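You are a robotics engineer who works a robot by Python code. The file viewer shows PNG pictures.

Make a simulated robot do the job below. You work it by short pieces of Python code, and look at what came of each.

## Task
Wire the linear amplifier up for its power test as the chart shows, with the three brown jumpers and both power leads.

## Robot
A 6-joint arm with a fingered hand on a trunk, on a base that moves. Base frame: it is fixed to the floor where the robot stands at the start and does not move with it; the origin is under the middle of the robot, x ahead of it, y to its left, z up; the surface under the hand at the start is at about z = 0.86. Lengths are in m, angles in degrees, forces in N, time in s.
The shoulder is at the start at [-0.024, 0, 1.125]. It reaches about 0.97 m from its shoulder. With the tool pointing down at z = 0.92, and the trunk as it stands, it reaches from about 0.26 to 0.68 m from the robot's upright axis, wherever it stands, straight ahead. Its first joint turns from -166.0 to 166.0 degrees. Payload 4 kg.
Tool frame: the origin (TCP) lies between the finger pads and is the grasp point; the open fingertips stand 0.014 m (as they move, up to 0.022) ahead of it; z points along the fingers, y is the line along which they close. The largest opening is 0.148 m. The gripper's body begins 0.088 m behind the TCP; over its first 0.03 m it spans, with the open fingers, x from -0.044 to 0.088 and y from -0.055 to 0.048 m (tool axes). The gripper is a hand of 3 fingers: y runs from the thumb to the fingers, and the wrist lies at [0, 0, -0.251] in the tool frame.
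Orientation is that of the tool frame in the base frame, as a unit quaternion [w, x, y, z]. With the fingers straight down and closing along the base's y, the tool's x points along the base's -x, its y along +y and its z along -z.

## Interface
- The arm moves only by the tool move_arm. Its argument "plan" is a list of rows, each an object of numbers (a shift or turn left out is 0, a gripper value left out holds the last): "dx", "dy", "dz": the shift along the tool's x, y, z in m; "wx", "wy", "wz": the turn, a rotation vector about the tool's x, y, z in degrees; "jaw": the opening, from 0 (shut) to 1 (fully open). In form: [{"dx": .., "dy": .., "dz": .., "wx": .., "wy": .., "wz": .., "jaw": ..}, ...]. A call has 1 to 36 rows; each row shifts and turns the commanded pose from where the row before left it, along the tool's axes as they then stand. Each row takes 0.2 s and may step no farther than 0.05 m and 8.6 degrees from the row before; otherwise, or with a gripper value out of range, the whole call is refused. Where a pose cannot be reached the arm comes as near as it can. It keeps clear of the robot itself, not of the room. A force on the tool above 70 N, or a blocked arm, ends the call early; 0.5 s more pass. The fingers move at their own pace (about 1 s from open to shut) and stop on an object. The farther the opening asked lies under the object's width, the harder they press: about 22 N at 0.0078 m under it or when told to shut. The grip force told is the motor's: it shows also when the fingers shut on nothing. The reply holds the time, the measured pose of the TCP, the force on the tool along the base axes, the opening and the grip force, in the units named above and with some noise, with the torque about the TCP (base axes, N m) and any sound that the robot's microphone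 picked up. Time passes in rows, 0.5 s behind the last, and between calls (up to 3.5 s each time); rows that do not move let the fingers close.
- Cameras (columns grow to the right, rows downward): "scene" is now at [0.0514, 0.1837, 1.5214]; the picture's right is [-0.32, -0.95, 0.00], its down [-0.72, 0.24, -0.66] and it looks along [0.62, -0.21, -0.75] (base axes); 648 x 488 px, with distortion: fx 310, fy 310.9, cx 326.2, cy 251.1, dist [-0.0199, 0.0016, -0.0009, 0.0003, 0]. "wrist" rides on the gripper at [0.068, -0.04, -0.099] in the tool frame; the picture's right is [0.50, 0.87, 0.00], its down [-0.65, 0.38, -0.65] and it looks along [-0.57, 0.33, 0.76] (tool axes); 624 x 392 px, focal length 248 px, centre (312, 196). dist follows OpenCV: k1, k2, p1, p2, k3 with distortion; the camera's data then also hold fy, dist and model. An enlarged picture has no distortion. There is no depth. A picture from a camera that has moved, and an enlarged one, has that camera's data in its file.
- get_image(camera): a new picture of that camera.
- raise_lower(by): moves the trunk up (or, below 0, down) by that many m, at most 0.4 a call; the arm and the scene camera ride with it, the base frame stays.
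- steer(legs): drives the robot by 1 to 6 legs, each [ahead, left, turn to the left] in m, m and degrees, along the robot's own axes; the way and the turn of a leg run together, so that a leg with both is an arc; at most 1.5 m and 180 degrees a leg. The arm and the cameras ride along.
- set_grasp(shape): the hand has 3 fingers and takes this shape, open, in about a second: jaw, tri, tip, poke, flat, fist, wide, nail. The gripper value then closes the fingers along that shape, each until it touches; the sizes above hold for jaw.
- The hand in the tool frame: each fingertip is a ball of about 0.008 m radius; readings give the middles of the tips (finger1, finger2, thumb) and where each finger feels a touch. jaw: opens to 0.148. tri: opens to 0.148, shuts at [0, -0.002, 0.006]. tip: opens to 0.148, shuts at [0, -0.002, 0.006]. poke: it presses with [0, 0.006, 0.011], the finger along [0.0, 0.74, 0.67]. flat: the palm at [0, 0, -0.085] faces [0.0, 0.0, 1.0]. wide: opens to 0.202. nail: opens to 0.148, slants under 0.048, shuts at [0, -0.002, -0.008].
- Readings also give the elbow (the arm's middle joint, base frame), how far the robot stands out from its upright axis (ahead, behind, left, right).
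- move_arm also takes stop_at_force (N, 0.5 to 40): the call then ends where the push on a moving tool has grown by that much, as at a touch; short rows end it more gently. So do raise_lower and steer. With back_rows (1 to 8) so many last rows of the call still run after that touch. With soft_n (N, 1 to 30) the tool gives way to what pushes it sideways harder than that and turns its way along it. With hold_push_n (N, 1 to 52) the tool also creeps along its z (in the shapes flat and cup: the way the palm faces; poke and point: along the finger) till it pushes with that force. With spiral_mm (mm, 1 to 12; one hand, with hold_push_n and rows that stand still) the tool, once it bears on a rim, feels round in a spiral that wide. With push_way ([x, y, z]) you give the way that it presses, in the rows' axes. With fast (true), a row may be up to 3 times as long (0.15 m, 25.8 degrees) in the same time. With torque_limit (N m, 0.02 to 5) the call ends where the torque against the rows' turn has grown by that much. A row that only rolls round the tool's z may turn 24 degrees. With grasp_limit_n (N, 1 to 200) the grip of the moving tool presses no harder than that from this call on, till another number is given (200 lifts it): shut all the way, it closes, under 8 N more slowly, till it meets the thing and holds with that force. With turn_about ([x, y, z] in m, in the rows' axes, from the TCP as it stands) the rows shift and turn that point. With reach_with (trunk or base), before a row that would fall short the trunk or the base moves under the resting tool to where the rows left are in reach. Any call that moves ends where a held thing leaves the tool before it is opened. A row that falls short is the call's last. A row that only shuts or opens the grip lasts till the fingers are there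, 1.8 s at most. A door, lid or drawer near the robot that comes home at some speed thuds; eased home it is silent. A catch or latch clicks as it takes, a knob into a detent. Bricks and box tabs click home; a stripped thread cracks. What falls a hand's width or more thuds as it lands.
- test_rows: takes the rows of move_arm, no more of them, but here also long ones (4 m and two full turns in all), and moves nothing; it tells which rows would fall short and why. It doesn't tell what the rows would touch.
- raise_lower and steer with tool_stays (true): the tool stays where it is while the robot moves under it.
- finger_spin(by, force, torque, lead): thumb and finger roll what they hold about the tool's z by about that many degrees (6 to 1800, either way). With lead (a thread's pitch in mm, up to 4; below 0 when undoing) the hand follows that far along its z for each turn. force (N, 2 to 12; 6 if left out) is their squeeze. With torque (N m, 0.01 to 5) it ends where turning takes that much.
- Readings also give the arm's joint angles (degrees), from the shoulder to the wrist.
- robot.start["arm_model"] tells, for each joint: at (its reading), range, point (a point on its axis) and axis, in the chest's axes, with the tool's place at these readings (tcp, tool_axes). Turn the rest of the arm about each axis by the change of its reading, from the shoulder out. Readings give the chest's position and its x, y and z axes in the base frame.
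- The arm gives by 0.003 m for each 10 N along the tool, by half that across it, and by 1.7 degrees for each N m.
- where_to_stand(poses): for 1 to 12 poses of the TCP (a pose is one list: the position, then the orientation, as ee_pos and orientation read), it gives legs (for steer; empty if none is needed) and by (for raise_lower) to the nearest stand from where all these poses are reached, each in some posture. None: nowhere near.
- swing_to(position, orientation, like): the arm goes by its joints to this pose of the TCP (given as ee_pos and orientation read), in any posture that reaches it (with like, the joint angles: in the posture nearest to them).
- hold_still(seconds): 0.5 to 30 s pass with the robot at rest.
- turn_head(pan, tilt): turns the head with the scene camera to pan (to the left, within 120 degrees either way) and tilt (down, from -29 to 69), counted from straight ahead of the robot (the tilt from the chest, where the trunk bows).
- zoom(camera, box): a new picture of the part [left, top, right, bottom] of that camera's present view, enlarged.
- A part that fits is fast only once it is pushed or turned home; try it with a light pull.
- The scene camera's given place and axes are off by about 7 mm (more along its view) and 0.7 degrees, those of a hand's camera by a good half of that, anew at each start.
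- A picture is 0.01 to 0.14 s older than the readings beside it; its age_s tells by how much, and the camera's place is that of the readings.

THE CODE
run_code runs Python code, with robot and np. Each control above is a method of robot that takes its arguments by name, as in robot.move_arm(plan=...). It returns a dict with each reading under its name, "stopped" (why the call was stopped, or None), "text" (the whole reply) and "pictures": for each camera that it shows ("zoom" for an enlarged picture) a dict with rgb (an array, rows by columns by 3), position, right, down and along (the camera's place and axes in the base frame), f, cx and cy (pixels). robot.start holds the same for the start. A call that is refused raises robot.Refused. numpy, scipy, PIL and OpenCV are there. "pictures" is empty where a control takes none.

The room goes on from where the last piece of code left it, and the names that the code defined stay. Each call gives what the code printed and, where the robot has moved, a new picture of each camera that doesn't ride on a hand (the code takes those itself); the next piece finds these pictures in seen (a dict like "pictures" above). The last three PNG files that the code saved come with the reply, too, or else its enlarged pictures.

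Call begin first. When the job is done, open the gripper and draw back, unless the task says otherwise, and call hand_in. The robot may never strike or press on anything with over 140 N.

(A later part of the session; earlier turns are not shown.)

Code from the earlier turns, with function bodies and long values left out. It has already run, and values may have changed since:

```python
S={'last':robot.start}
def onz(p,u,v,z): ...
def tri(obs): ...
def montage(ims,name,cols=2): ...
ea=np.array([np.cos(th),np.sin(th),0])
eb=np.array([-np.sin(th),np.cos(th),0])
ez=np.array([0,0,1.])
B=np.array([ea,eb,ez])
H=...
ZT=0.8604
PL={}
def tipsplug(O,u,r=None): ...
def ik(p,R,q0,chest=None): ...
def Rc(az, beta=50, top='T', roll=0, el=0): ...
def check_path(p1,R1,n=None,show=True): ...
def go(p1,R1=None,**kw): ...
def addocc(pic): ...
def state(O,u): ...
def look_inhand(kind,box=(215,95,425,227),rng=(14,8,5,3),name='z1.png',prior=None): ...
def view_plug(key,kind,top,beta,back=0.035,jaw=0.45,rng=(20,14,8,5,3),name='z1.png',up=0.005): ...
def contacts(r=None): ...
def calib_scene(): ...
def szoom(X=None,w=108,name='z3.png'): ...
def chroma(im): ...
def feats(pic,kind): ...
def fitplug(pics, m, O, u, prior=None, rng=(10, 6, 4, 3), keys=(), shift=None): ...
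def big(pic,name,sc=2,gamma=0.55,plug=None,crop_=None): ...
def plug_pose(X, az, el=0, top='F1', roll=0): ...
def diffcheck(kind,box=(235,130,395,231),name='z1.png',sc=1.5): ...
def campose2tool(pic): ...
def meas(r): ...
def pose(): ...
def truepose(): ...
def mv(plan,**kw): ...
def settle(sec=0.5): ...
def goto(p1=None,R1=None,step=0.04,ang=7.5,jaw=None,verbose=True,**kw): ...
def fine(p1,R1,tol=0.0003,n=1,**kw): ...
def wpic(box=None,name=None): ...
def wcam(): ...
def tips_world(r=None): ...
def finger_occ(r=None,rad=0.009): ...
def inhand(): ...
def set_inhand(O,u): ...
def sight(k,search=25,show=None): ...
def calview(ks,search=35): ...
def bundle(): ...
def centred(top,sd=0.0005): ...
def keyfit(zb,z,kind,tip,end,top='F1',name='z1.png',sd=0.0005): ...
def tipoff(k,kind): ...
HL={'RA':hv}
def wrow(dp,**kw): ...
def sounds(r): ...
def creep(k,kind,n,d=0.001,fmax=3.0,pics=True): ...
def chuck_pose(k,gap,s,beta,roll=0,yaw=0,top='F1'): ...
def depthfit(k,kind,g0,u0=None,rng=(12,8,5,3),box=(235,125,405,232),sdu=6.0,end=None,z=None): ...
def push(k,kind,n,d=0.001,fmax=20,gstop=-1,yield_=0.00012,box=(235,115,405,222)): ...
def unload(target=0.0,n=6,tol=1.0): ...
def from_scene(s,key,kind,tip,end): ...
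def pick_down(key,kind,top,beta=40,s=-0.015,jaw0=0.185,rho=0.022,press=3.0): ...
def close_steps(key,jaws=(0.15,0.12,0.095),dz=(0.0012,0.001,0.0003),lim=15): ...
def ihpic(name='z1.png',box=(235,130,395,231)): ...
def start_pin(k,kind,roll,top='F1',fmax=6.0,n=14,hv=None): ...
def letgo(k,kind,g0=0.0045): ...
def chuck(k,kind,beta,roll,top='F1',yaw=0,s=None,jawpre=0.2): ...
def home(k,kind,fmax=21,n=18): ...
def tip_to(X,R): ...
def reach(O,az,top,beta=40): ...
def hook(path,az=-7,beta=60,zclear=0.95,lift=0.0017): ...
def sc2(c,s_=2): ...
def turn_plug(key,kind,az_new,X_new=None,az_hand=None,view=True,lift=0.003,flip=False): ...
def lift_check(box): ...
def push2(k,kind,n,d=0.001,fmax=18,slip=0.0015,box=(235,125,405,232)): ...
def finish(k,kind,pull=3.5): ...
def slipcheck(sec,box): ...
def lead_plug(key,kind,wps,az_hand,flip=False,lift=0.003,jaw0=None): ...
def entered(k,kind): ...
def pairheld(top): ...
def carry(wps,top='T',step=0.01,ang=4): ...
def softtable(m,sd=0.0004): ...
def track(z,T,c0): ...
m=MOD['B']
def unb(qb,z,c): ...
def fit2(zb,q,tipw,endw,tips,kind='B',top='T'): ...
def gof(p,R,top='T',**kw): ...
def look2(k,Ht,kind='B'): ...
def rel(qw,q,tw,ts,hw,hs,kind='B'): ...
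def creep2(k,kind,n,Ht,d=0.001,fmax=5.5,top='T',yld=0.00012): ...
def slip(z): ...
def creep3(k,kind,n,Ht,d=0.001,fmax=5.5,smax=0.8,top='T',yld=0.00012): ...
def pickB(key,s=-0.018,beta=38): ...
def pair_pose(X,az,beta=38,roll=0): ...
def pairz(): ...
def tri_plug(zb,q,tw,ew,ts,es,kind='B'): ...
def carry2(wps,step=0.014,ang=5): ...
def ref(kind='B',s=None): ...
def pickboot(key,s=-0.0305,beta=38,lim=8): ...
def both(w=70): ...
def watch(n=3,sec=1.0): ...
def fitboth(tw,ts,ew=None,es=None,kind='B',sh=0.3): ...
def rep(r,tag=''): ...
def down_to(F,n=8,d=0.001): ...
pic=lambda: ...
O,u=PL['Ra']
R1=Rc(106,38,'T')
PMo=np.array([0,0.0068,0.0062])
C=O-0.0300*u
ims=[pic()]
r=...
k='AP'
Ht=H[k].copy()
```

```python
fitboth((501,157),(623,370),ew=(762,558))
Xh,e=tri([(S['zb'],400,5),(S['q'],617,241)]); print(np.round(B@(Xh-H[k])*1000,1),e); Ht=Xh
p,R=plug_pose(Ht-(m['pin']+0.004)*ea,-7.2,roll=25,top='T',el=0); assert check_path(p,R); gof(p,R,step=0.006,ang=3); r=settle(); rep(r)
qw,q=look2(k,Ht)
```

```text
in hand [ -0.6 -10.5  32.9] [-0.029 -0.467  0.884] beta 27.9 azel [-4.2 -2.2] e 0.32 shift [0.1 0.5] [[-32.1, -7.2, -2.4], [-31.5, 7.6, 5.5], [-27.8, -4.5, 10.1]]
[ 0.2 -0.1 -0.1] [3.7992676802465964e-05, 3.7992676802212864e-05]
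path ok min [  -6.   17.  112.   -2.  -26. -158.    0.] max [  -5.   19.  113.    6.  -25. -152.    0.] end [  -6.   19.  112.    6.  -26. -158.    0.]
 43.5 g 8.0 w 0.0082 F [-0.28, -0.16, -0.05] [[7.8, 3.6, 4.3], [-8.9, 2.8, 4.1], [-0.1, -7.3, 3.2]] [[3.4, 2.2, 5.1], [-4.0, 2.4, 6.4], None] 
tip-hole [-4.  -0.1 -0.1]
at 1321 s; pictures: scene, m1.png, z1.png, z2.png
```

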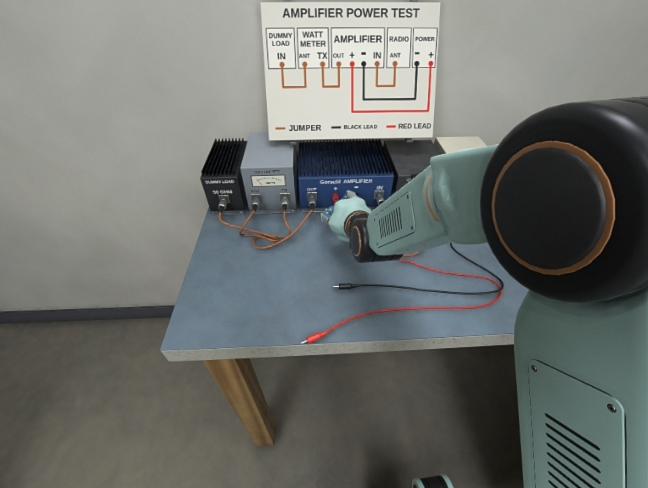

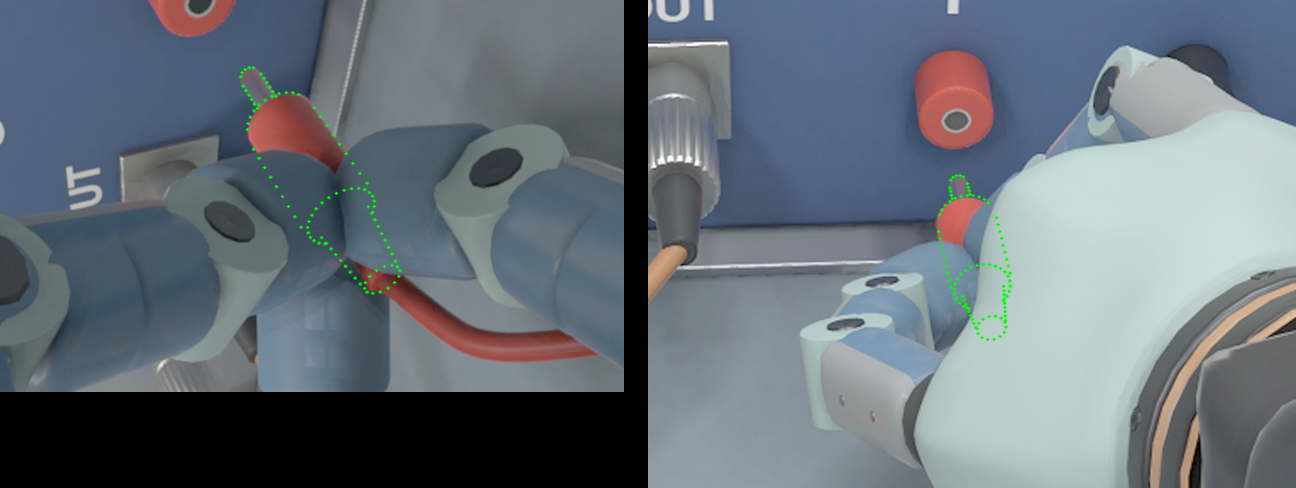

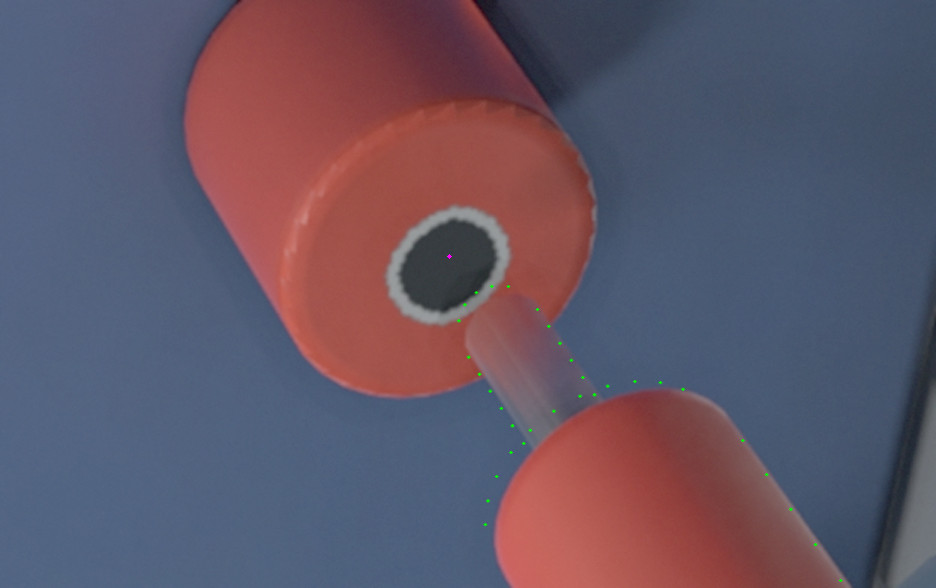

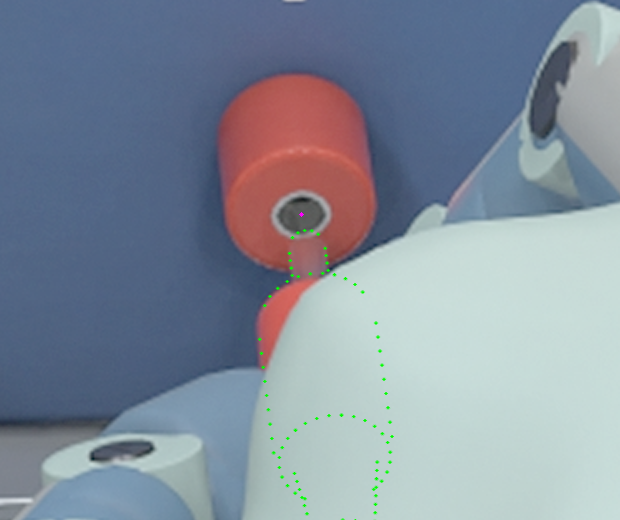

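```python
d=rel(qw,q,(506,329),(306,250),(449,265),(301,214))
mv([wrow(-d[1]*eb-d[2]*ez+(-0.0010-d[0])*ea),{}]); O,u=inhand(); Ht=O+(m['pin']+0.001)*u
ref(s=0.0375); creep3(k,'B',12,Ht,fmax=5,smax=1.0)
```

```text
tip-hole (seen) [-3.74 -0.12 -0.63] miss [0.04 0.04 0.08 0.08]
tip [ 0.  0. -0.] F [ 0.1 -0.  -0.1] g 8.0 [1, 1, 0] slip [0. 0.] 1.0 [] 
tip [ 1.  0. -0.] F [ 0.1  0.1 -0.2] g 8.0 [1, 1, 0] slip [0. 0.] 1.0 [] 
tip [ 2.  0. -0.] F [-0.2 -0.3 -0.4] g 8.5 [1, 1, 0] slip [0. 0.] 1.0 [] 
tip [ 3.  0. -0.] F [-0.3  0.1 -0.2] g 8.0 [1, 1, 0] slip [0.1 0. ] 0.99 [] 
tip [ 4.  0. -0.] F [-1.2 -0.4  0.1] g 8.0 [1, 1, 0] slip [0.1 0. ] 0.99 [] 
tip [ 4.8  0.3 -0.9] F [-2.3  0.1 -0.2] g 8.2 [1, 1, 0] slip [0.3 0.1] 0.98 [] 
tip [ 4.9  0.3 -0.8] F [-2.4 -0.3 -0.1] g 8.0 [1, 1, 0] slip [0.3 0.1] 0.98 [] 
tip [ 4.3 -0.5  1. ] F [-3.1  0.1 -0.1] g 8.4 [1, 1, 0] slip [0.5 0.2] 0.97 [] 
tip [ 5.2 -0.2  0.9] F [-4.1 -0.3  0.5] g 8.1 [1, 1, 0] slip [0.5 0.2] 0.97 [] 
tip [ 6.9 -0.6  1. ] F [-3.  -0.  -0.2] g 8.1 [1, 1, 0] slip [0.6 0.2] 0.96 [] 
tip [ 7.8 -0.4  1.4] F [-4.3  0.2 -0.2] g 7.7 [1, 1, 0] slip [0.5 0.2] 0.94 [] 
tip [ 7.7 -0.3  1.1] F [-4.5 -0.7 -0.2] g 8.1 [1, 1, 0] slip [0.5 0.2] 0.94 []
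at 1345 s; pictures: scene, m1.png
```

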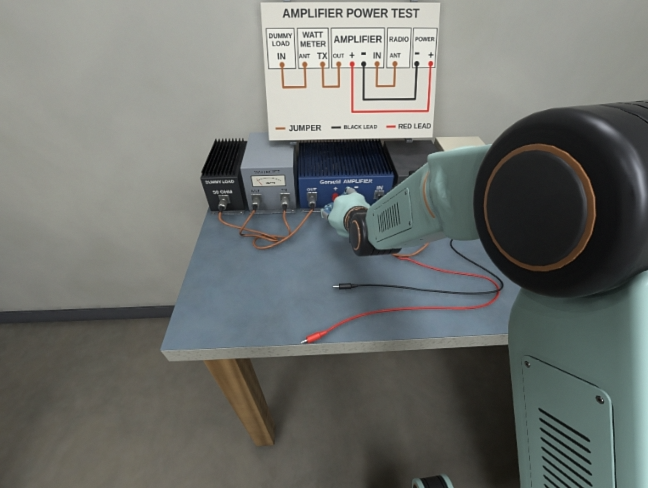

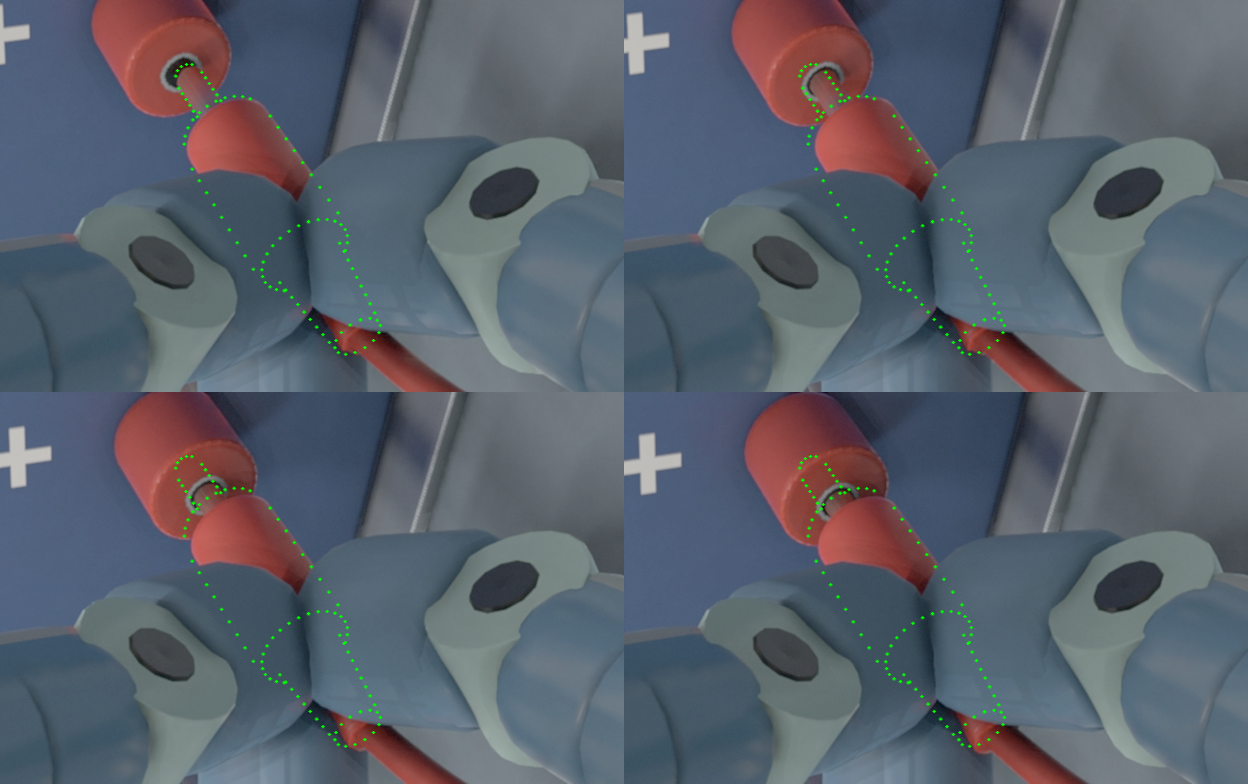

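```python
ok=creep3(k,'B',16,Ht,fmax=16,smax=2.0); print(ok)
```

```text
tip [ 8.2 -0.9  1.1] F [-5.9 -0.3  0.1] g 8.3 [1, 1, 0] slip [0.8 0.3] 0.93 [] 
tip [ 9.3 -1.3  0.9] F [-7.6  0.5  0.3] g 8.2 [1, 1, 0] slip [1.4 0.3] 0.91 [] 
tip [10.1 -0.2  1.5] F [-8.7 -0.2  0.1] g 8.0 [1, 1, 0] slip [1.4 0.5] 0.91 [] 
tip [10.3 -0.8  1.6] F [-9.1  0.1  0.3] g 7.6 [1, 1, 0] slip [1.4 0.3] 0.91 [] 
tip [11.1 -1.   1.3] F [-9.9 -0.1  0.1] g 4.7 [1, 1, 0] slip [1.8 0.5] 0.88 [] 
tip [11.3 -1.  -0.3] F [-12.   -1.2   1.2] g 5.0 [1, 1, 0] slip [1.9 0.5] 0.87 [] 
tip [13.8 -1.1 -0.1] F [-9.8 -0.1  0.5] g 8.4 [1, 1, 0] slip [ 0.3 -0.7] 0.8 [] 
tip [14.6 -1.3 -1.3] F [-8.1 -0.2  0. ] g 8.4 [1, 1, 0] slip [ 0.  -0.8] 0.8 [] 
tip [15.3 -0.9 -0.4] F [-7.9 -0.3  0.1] g 8.4 [1, 1, 0] slip [-0.1 -0.7] 0.8 ['heard: snap'] 
True
at 1361 s; pictures: scene, m1.png
```

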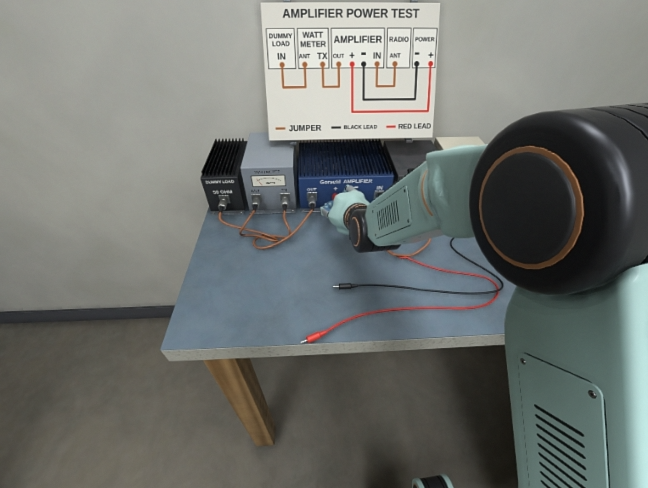

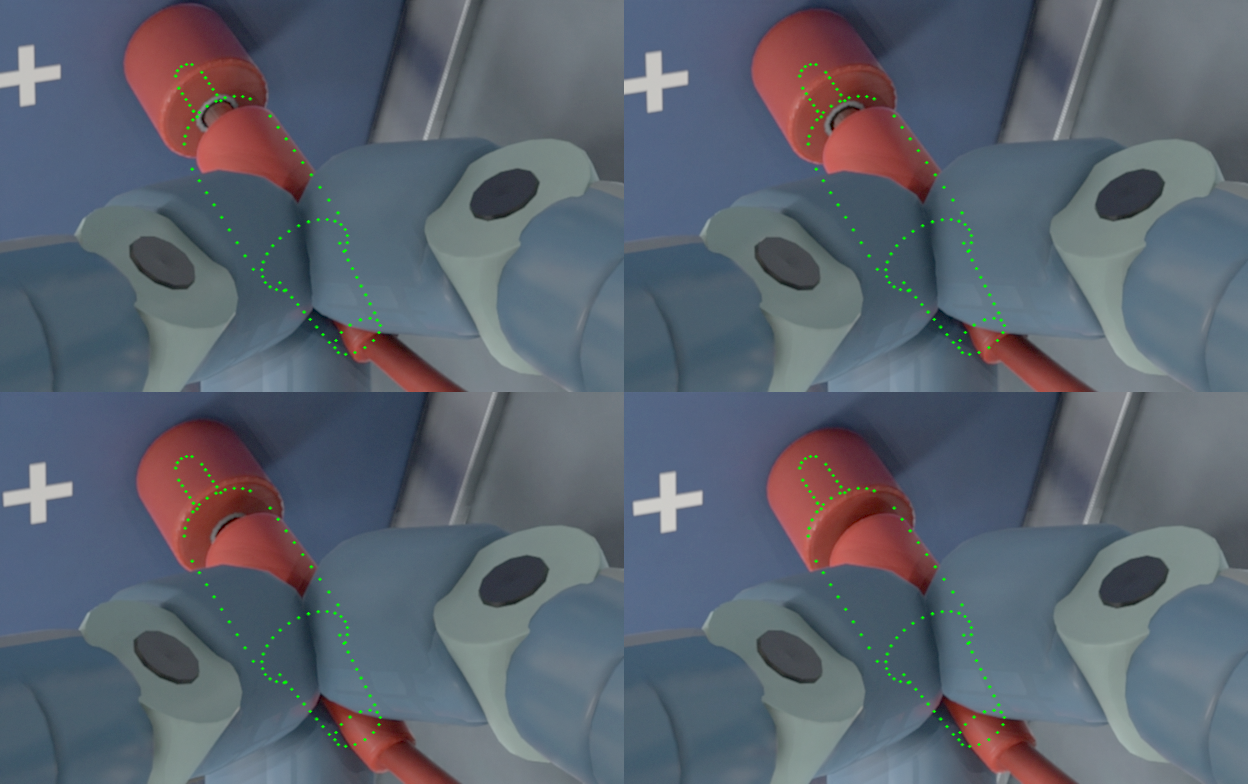

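```python
HL[k]=H[k]
finish(k,'B',pull=3.0)
go(pose()[0]-0.03*ea+0.07*ez,step=0.015)
s=szoom(H[k]-0.02*ea,70,None); q=big(s,'z3.png',2)
```

```text
seat F [-8.7673  0.3842  0.04  ]
unload F [-0.7  0.1  0.2] front [ 2.5 -0.4  0.9]
unload F [ 2.1 -0.4 -0.2] front [ 1.9 -0.3  1.1]
unload F [0.7 0.2 0.2] front [ 1.9 -0.4  0.6]
final gap 1.5 [-5.9 -1.4] 0.44
at 1372 s; pictures: scene, z1.png, z3.png
```

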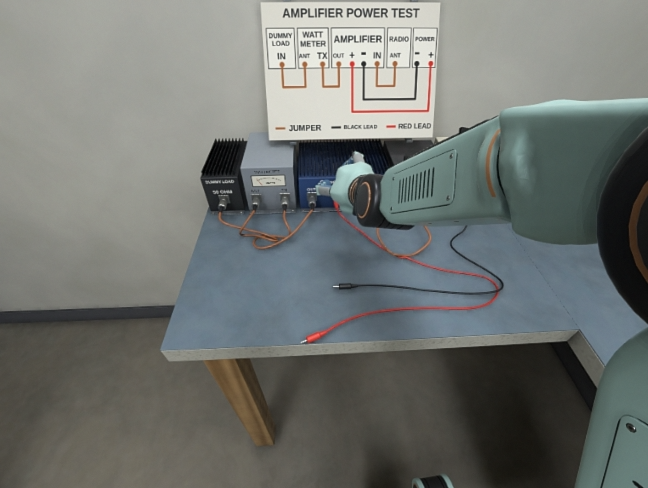

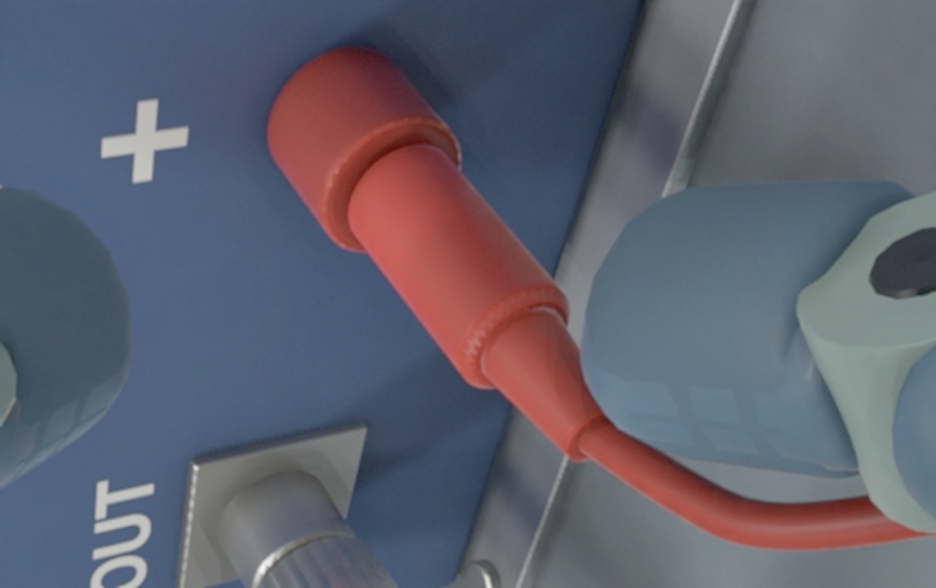

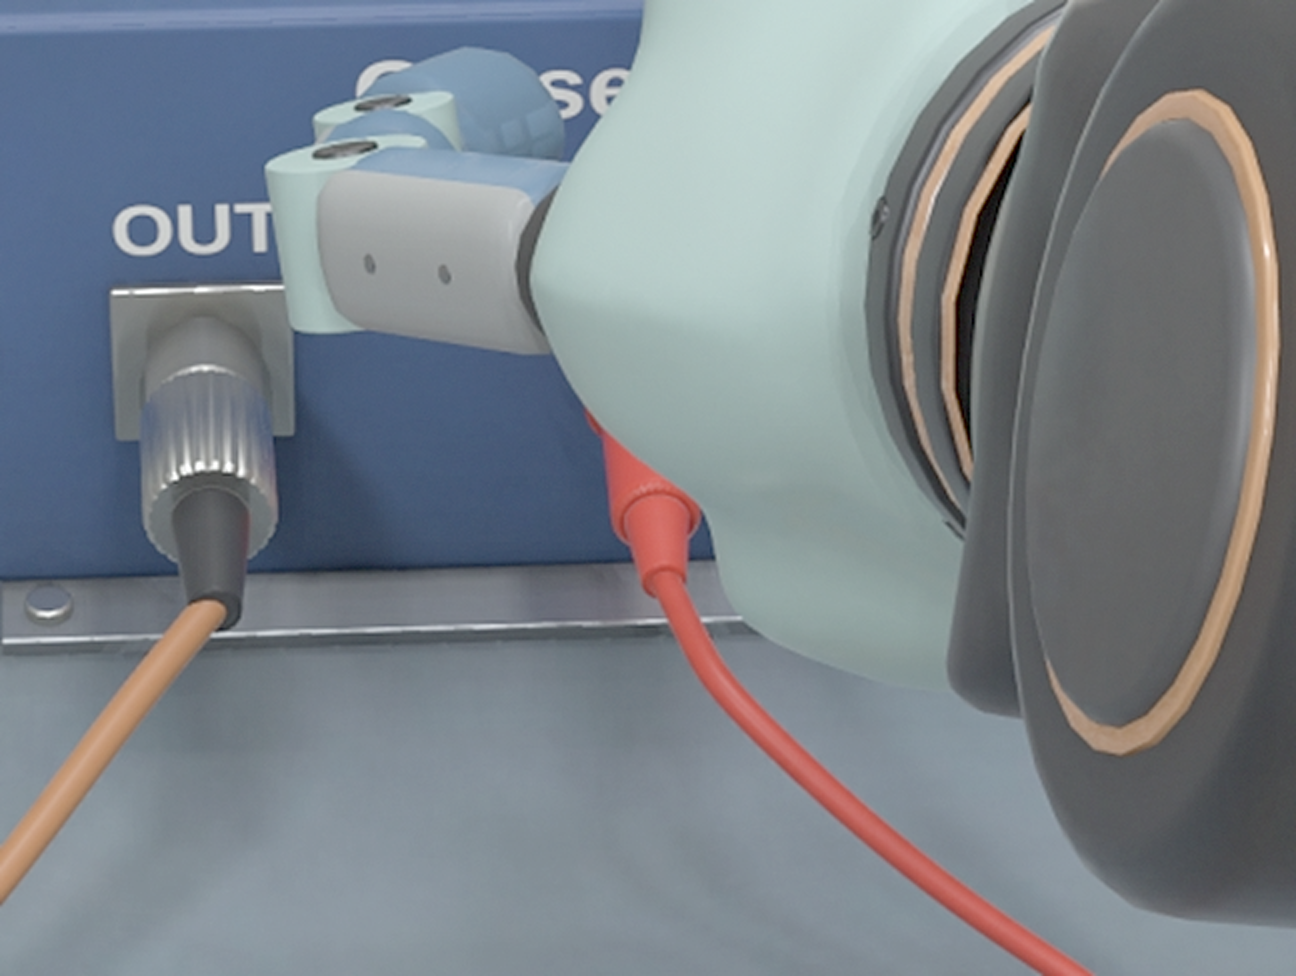

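```python
go([0.56,0.08,1.02],Rc(25,32,'T',15),step=0.025)
go([0.45,0.08,1.01],Rc(70,38,'T'),step=0.03)
go([0.39,0.09,0.99],Rc(104,38,'T'),step=0.03); print(S['last']['joint angles'])
z=view_plug('Rb','B','T',38,up=0.010,jaw=0.4,rng=(16,12,8,5,3),name='z2.png')
s=szoom(np.array([0.46,-0.06,ZT]),216,None); q=big(s,'z3.png',2); S['q']=q; S['s']=s
```

```text
[13.7, 9.6, 0.0, 101.5, -133.1, -89.5, -133.1]
Rb [0.3539 0.1787 0.8661] [104.6242   1.367 ] 0.35 [7.4, 12.5, 0.0, 111.2, -131.0, -77.9, -139.6]
at 1380 s; pictures: scene, z2.png, z3.png
```

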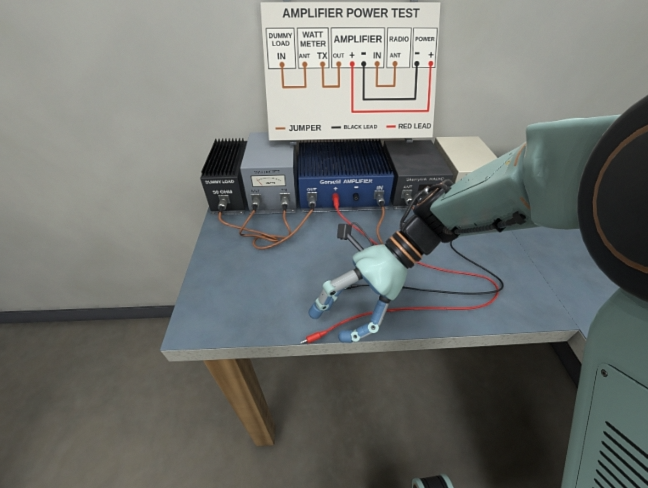

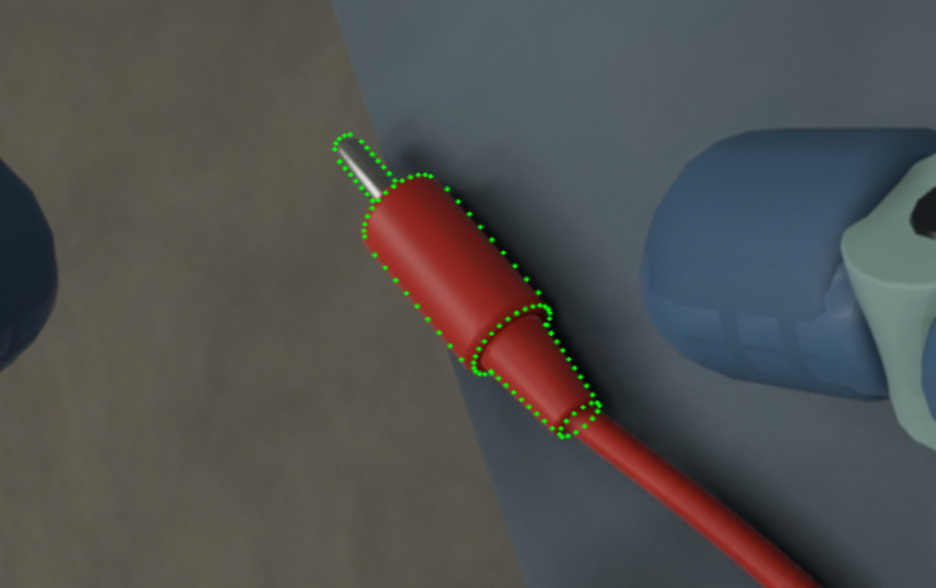

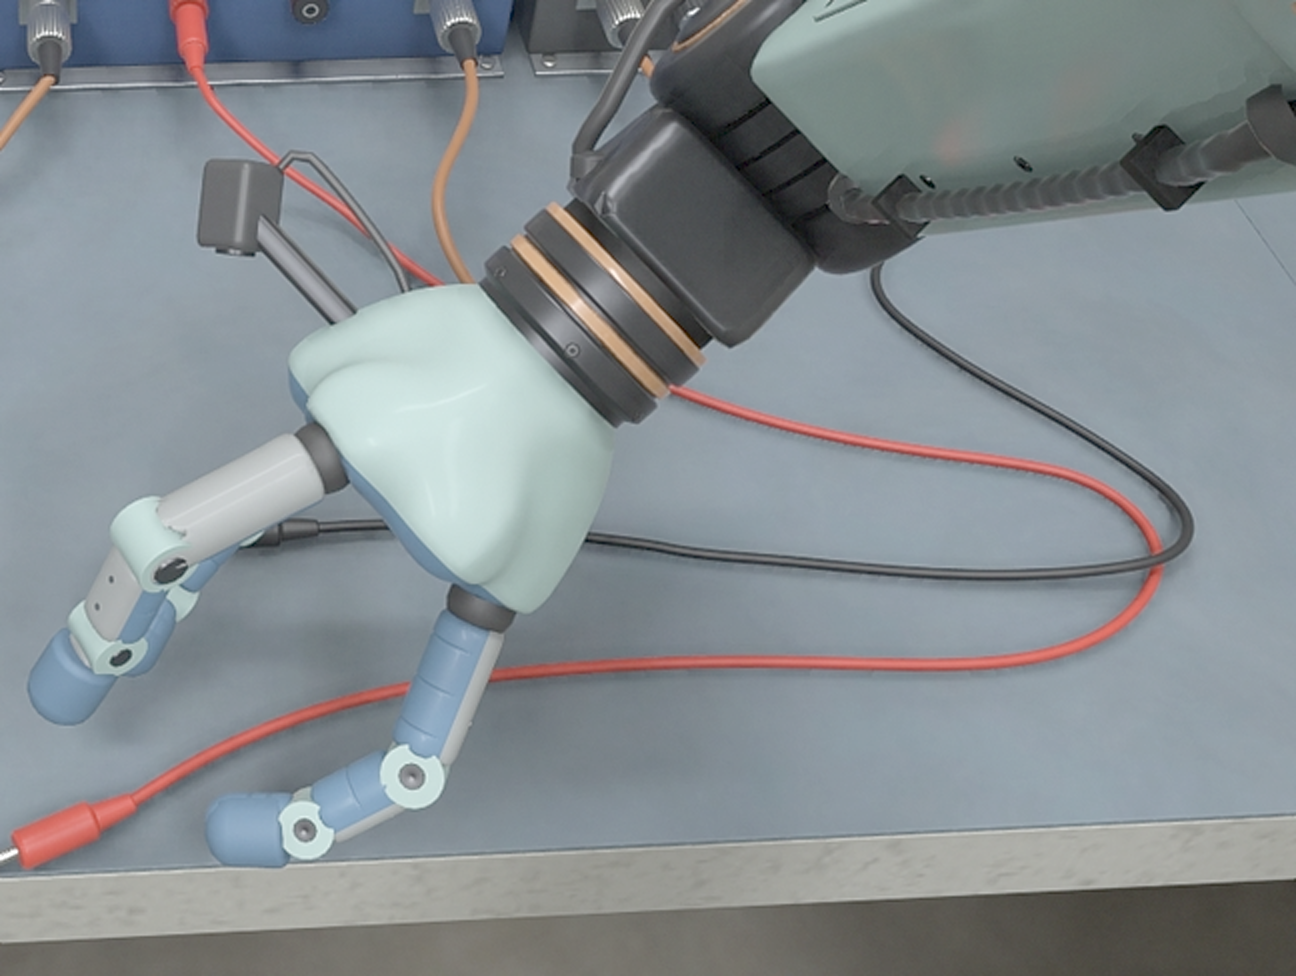

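```python
go(pose()[0]+[0.01,0,0.05],step=0.02)
go([0.46,-0.12,1.06],Rc(88,38,'T'),step=0.03)
s=szoom(np.array([0.425,0.02,ZT]),120,None); q=big(s,'z3.png',2); S['q']=q; S['s']=s
```

```text
at 1383 s; pictures: scene, z3.png
```

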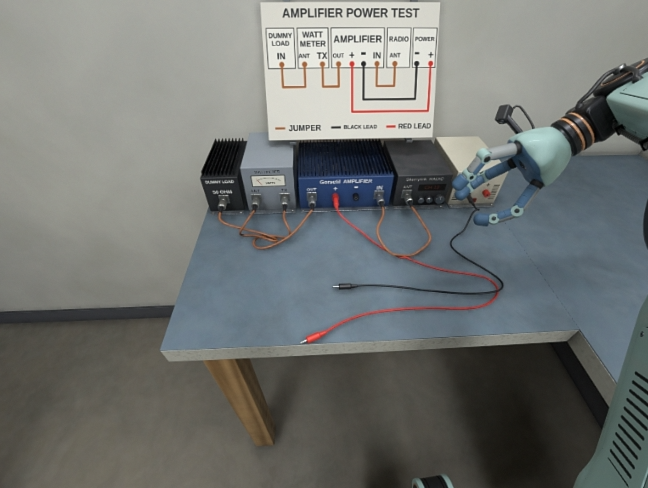

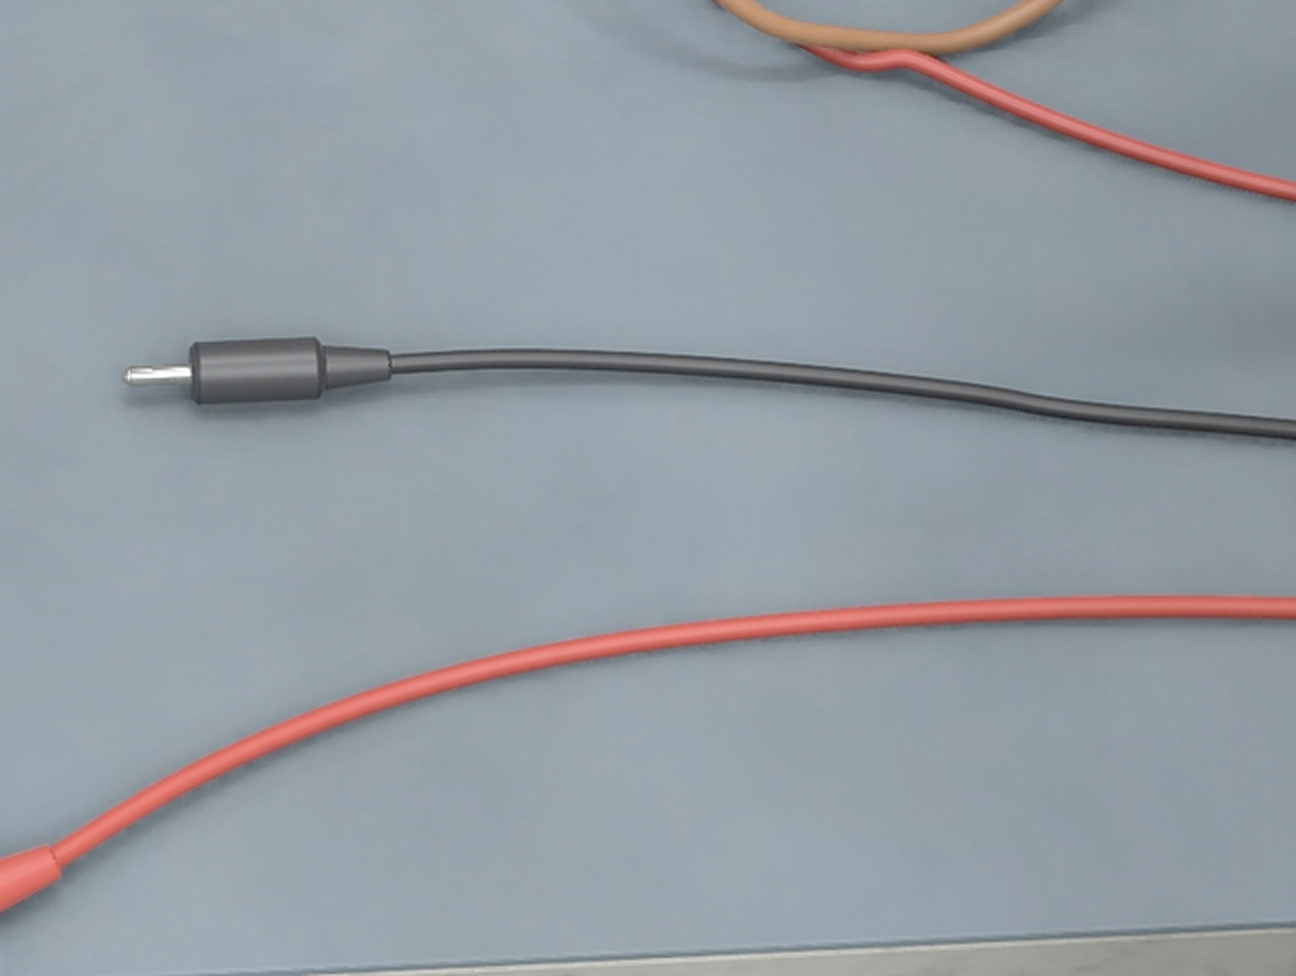

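```python
from_scene(s,'Kb','B',unb(q,s,(122,376)),unb(q,s,(390,364)))
P=np.array([onz(q,*c,ZT+0.0017) for c in [(600,648),(700,632),(800,621),(900,613),(1000,608),(1100,606)]]); print(np.round(P,4))
cf=np.polyfit(P[:,1],P[:,0],2); y0=-0.01; XA=np.array([np.polyval(cf,y0),y0,0]); aza=90+np.degrees(np.arctan(-np.polyval(np.polyder(cf),y0+0.012))); print(XA,aza)
go([0.455,0.02,0.97],Rc(86,38,'T'),step=0.03)
z=view_plug('Kb','B','T',38,up=0.008,jaw=0.4,rng=(16,12,8,5,3),name='z2.png')
pickboot('Kb',s=-0.0295)
r=gof(pose()[0]+[0,0,0.016],pose()[1],step=0.003); r=settle(); rep(r,'lifted'); assert pairheld('T')
PM_=np.array([0,0.0023,0.0048])
gof(*pair_pose(XA+[0,0,ZT+0.026],aza),step=0.01); settle(); settle()
gof(*pair_pose(XA+[0,0,ZT+0.0160],aza),step=0.004); r=settle(); rep(r,'above')
both()
```

```text
Kb [0.4609 0.0983 0.8667] [85.1  2.8] 0.0512 0.1
[[ 0.3908  0.039   0.8621]
 [ 0.3909  0.0203  0.8621]
 [ 0.39    0.0018  0.8621]
 [ 0.3884 -0.0166  0.8621]
 [ 0.3862 -0.0348  0.8621]
 [ 0.3834 -0.0528  0.8621]]
[ 0.3891 -0.01    0.    ] 86.3699783771609
Kb [0.4599 0.0984 0.8658] [83.2878  0.9957] 0.24 [18.0, 17.8, 0.0, 103.4, -123.5, -75.1, -133.2]
w 0.0226 g 0.1 ['mean force: [0.46, 0.21, 6.56]', 'touch: [[0.0192, 0.016, 0.0107], [-0.0194, 0.0153, 0.0107], -]']
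[[-30.7, -16.4, 4.0], [-30.6, 15.7, 3.5], [-12.6, -0.5, 25.0]]
w 0.0162 g 0.0 ['mean force: [-0.01, -0.06, 4.54]', 'touch: [[0.0163, 0.014, 0.0109], [-0.0162, 0.014, 0.011], -]']
[[-28.3, -13.2, 2.6], [-28.4, 12.7, 2.8], [-14.1, 0.1, 20.9]]
w 0.0122 g 0.1 ['mean force: [0.41, 0.77, 4.69]', 'touch: [[0.015, 0.0136, 0.0114], [-0.0153, 0.0122, 0.0107], -]']
[[-28.6, -11.7, 4.4], [-29.4, 12.4, 3.9], [-16.2, -0.5, 19.0]]
w 0.0091 g 0.0 ['mean force: [0.12, -0.24, 5.9]', 'touch: [[0.0098, 0.0091, 0.01], [-0.0103, 0.0105, 0.0102], -]']
[[-28.4, -10.2, 2.5], [-29.7, 9.4, 2.9], [-17.1, 0.1, 16.4]]
w 0.0078 g 7.4 ['mean force: [-0.12, -0.73, 0.95]', 'touch: [[0.0031, 0.0017, 0.006], [-0.0038, 0.0018, 0.0061], -]']
[[-27.1, -8.7, 3.7], [-26.7, 9.3, 3.7], [-22.2, -0.7, 12.2]]
w 0.0077 g 8.1 ['mean force: [0.17, -0.44, 2.25]', 'touch: [[0.0031, 0.0016, 0.0061], [-0.003, 0.0015, 0.0055], -]']
[[-27.7, -8.8, 3.5], [-27.3, 9.2, 3.5], [-22.8, -0.8, 12.1]]
7.7 0.0078 [[0.0085, 0.0026, 0.0049], [-0.0094, 0.002, 0.0047], [0.0006, -0.0075, 0.0029]] [[0.0037, 0.0016, 0.0061], [-0.0039, 0.0022, 0.0064], [0.0004, -0.0037, 0.0076]]
lifted 22.7 g 7.9 w 0.0077 F [0.09, -0.01, -0.07] [[8.4, 1.8, 4.7], [-9.4, 2.0, 4.7], [1.4, -7.1, 3.3]] [[3.0, 2.6, 6.4], [-4.0, 1.9, 6.0], None] 
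above 16.7 g 7.7 w 0.0077 F [-0.03, 0.41, -0.07] [[8.4, 1.8, 4.7], [-9.4, 2.0, 4.7], [1.4, -7.1, 3.3]] [[3.6, 2.5, 5.8], [-4.6, 1.9, 6.7], None]
at 1414 s; pictures: scene, z2.png, z1.png, z3.png
```

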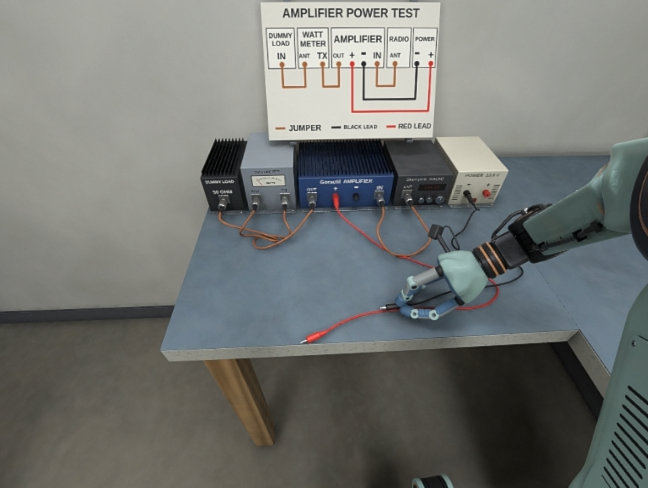

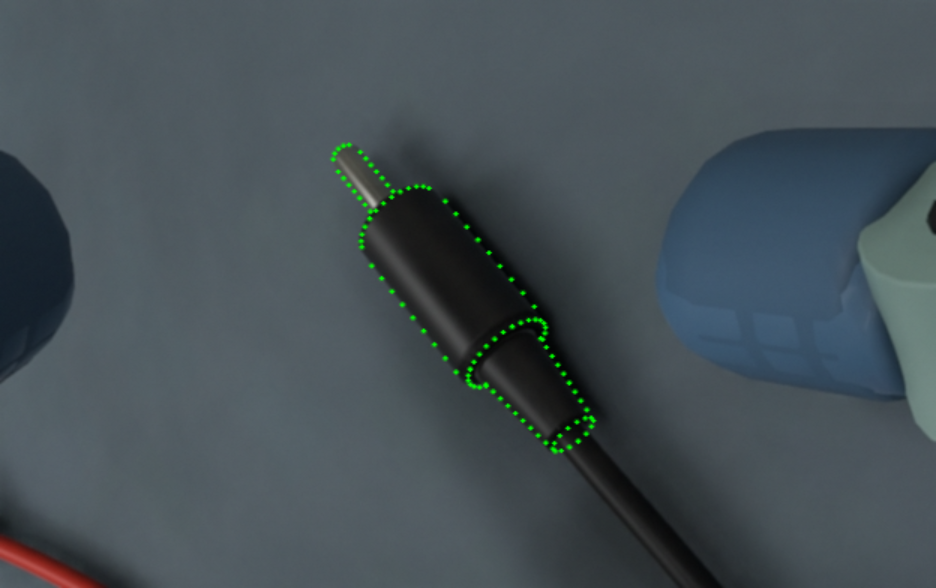

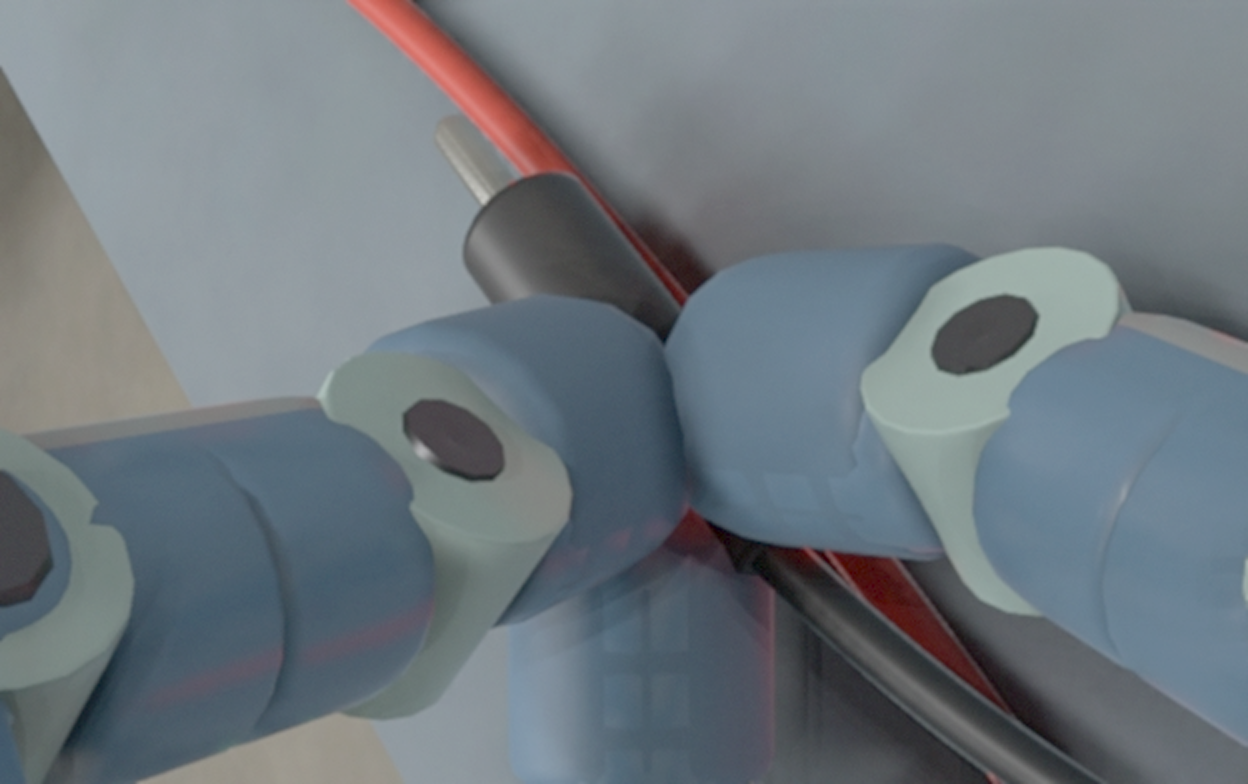

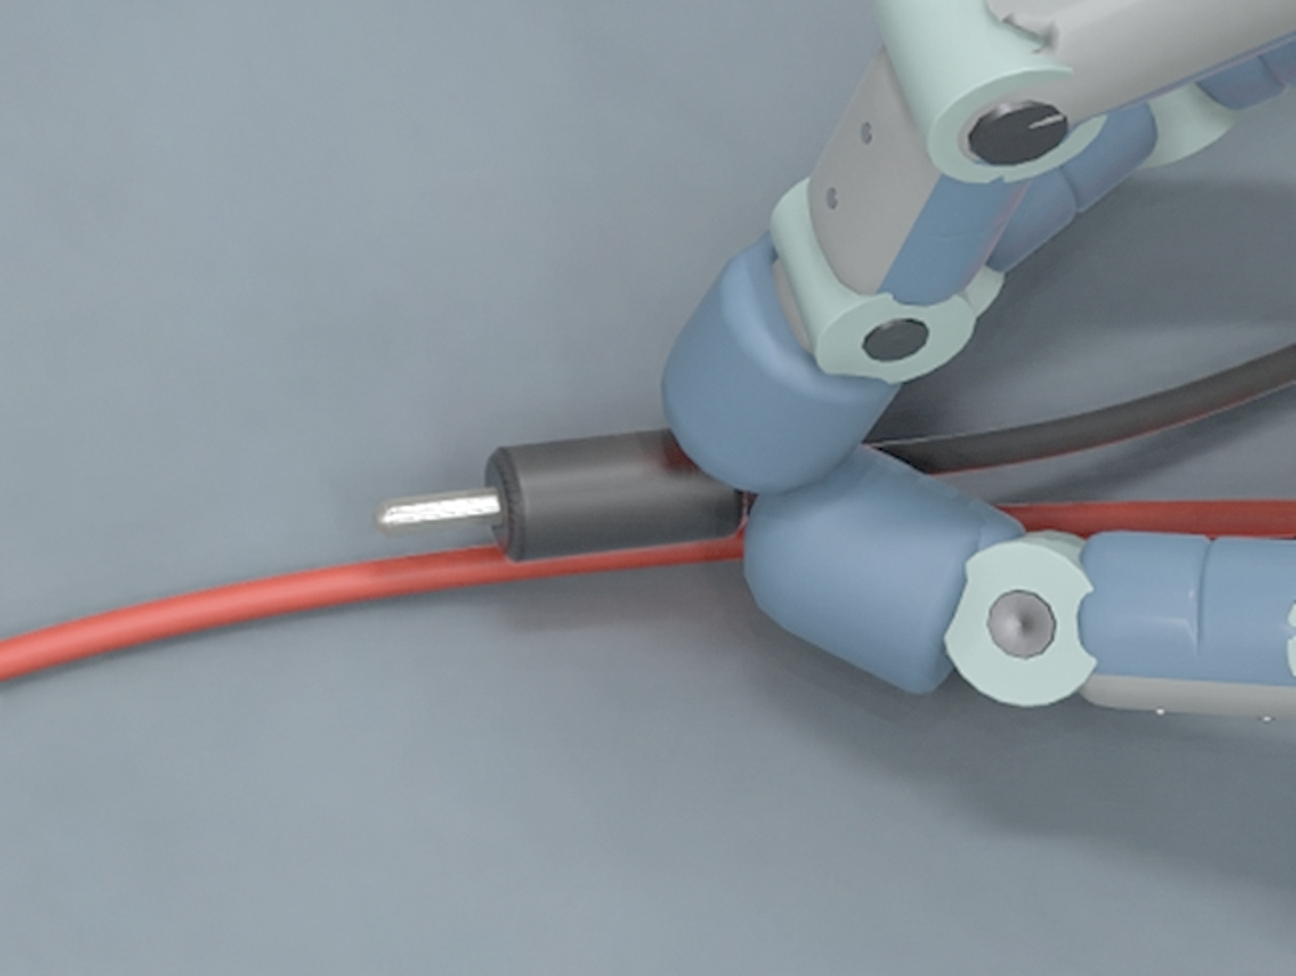

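```python
fitboth((454,134),(392,514),ew=(752,553))
O,u=inhand(); l=np.cross(ez,u); l/=np.linalg.norm(l)
Ps=np.array([onz(S['q'],*c,ZT+0.0015) for c in [(300,588),(450,570),(600,555),(1150,518)]]); Pw=np.array([onz(S['zb'],*c,ZT+0.0015) for c in [(420,47),(495,122),(540,163),(880,592),(960,682)]])
A=[np.stack([(P-O)@u,(P-O)@l],1)*1000 for P in (Ps,Pw)]; print([np.round(a,1).tolist() for a in A])
A=np.vstack(A); c2=np.polyfit(A[:,0],A[:,1],2); off=np.polyval(c2,-20)/1000; print('offset at s=20',off)
mv([wrow(np.clip(off,-0.003,0.003)*l),{}])
down_to(0.7,n=6); ims=[pic()]
r=mv([wrow([0,0,0.001],jaw=0.065),{},{}],grasp_limit_n=15); r=settle(); rep(r,'open'); ims.append(pic())
both()
```

```text
in hand [ -0.2 -14.2  31.6] [ 0.011 -0.563  0.826] beta 34.3 azel [85.7 -3.8] e 0.51 shift [ 0.2 -0.1] [[-31.2, -9.0, 1.9], [-31.5, 8.8, 1.7], [-27.4, -1.9, 10.0]]
[[[21.4, 0.7], [5.2, 0.2], [-10.9, -0.0], [-70.2, 1.4]], [[32.1, 3.8], [19.1, 2.4], [11.9, 1.4], [-40.2, 1.3], [-49.9, 0.6]]]
offset at s=20 4.800859280949954e-05
 15.7 g 7.7 w 0.0077 F [0.32, 0.15, -0.46] [[8.4, 1.8, 4.7], [-9.4, 2.0, 4.7], [1.4, -7.1, 3.3]] [[2.7, 1.9, 5.5], [-3.3, 2.1, 6.9], None] 
 14.7 g 7.8 w 0.0077 F [-0.03, -0.09, 0.19] [[8.4, 1.8, 4.7], [-9.4, 2.0, 4.7], [1.4, -7.1, 3.3]] [[3.5, 1.3, 6.5], [-3.6, 1.8, 5.3], None] 
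 13.7 g 8.5 w 0.0077 F [0.13, -0.25, 0.11] [[8.4, 1.8, 4.7], [-9.4, 2.0, 4.7], [1.4, -7.1, 3.3]] [[2.2, 2.6, 6.3], [-4.1, 2.0, 6.7], None] 
 12.7 g 8.0 w 0.0077 F [0.33, -0.08, 0.56] [[8.4, 1.8, 4.7], [-9.4, 2.0, 4.7], [1.4, -7.1, 3.3]] [[3.7, 1.9, 5.5], [-4.1, 2.2, 5.5], None] 
 11.7 g 7.8 w 0.0077 F [-0.04, 0.07, 1.66] [[8.4, 1.8, 4.7], [-9.4, 2.0, 4.7], [0.3, -8.1, 3.1]] [[3.4, 1.8, 6.3], [-4.4, 2.1, 5.4], None] 
open 8.6 g 0.0 w 0.0081 F [-0.45, 0.05, 1.2] [[10.5, 6.3, 5.4], [-10.5, 6.4, 6.0], [0.2, -13.3, 6.2]] [[12.8, 12.0, 11.4], [-9.2, 8.0, 10.2], None]
at 1420 s; pictures: scene, m1.png, z1.png, z3.png
```

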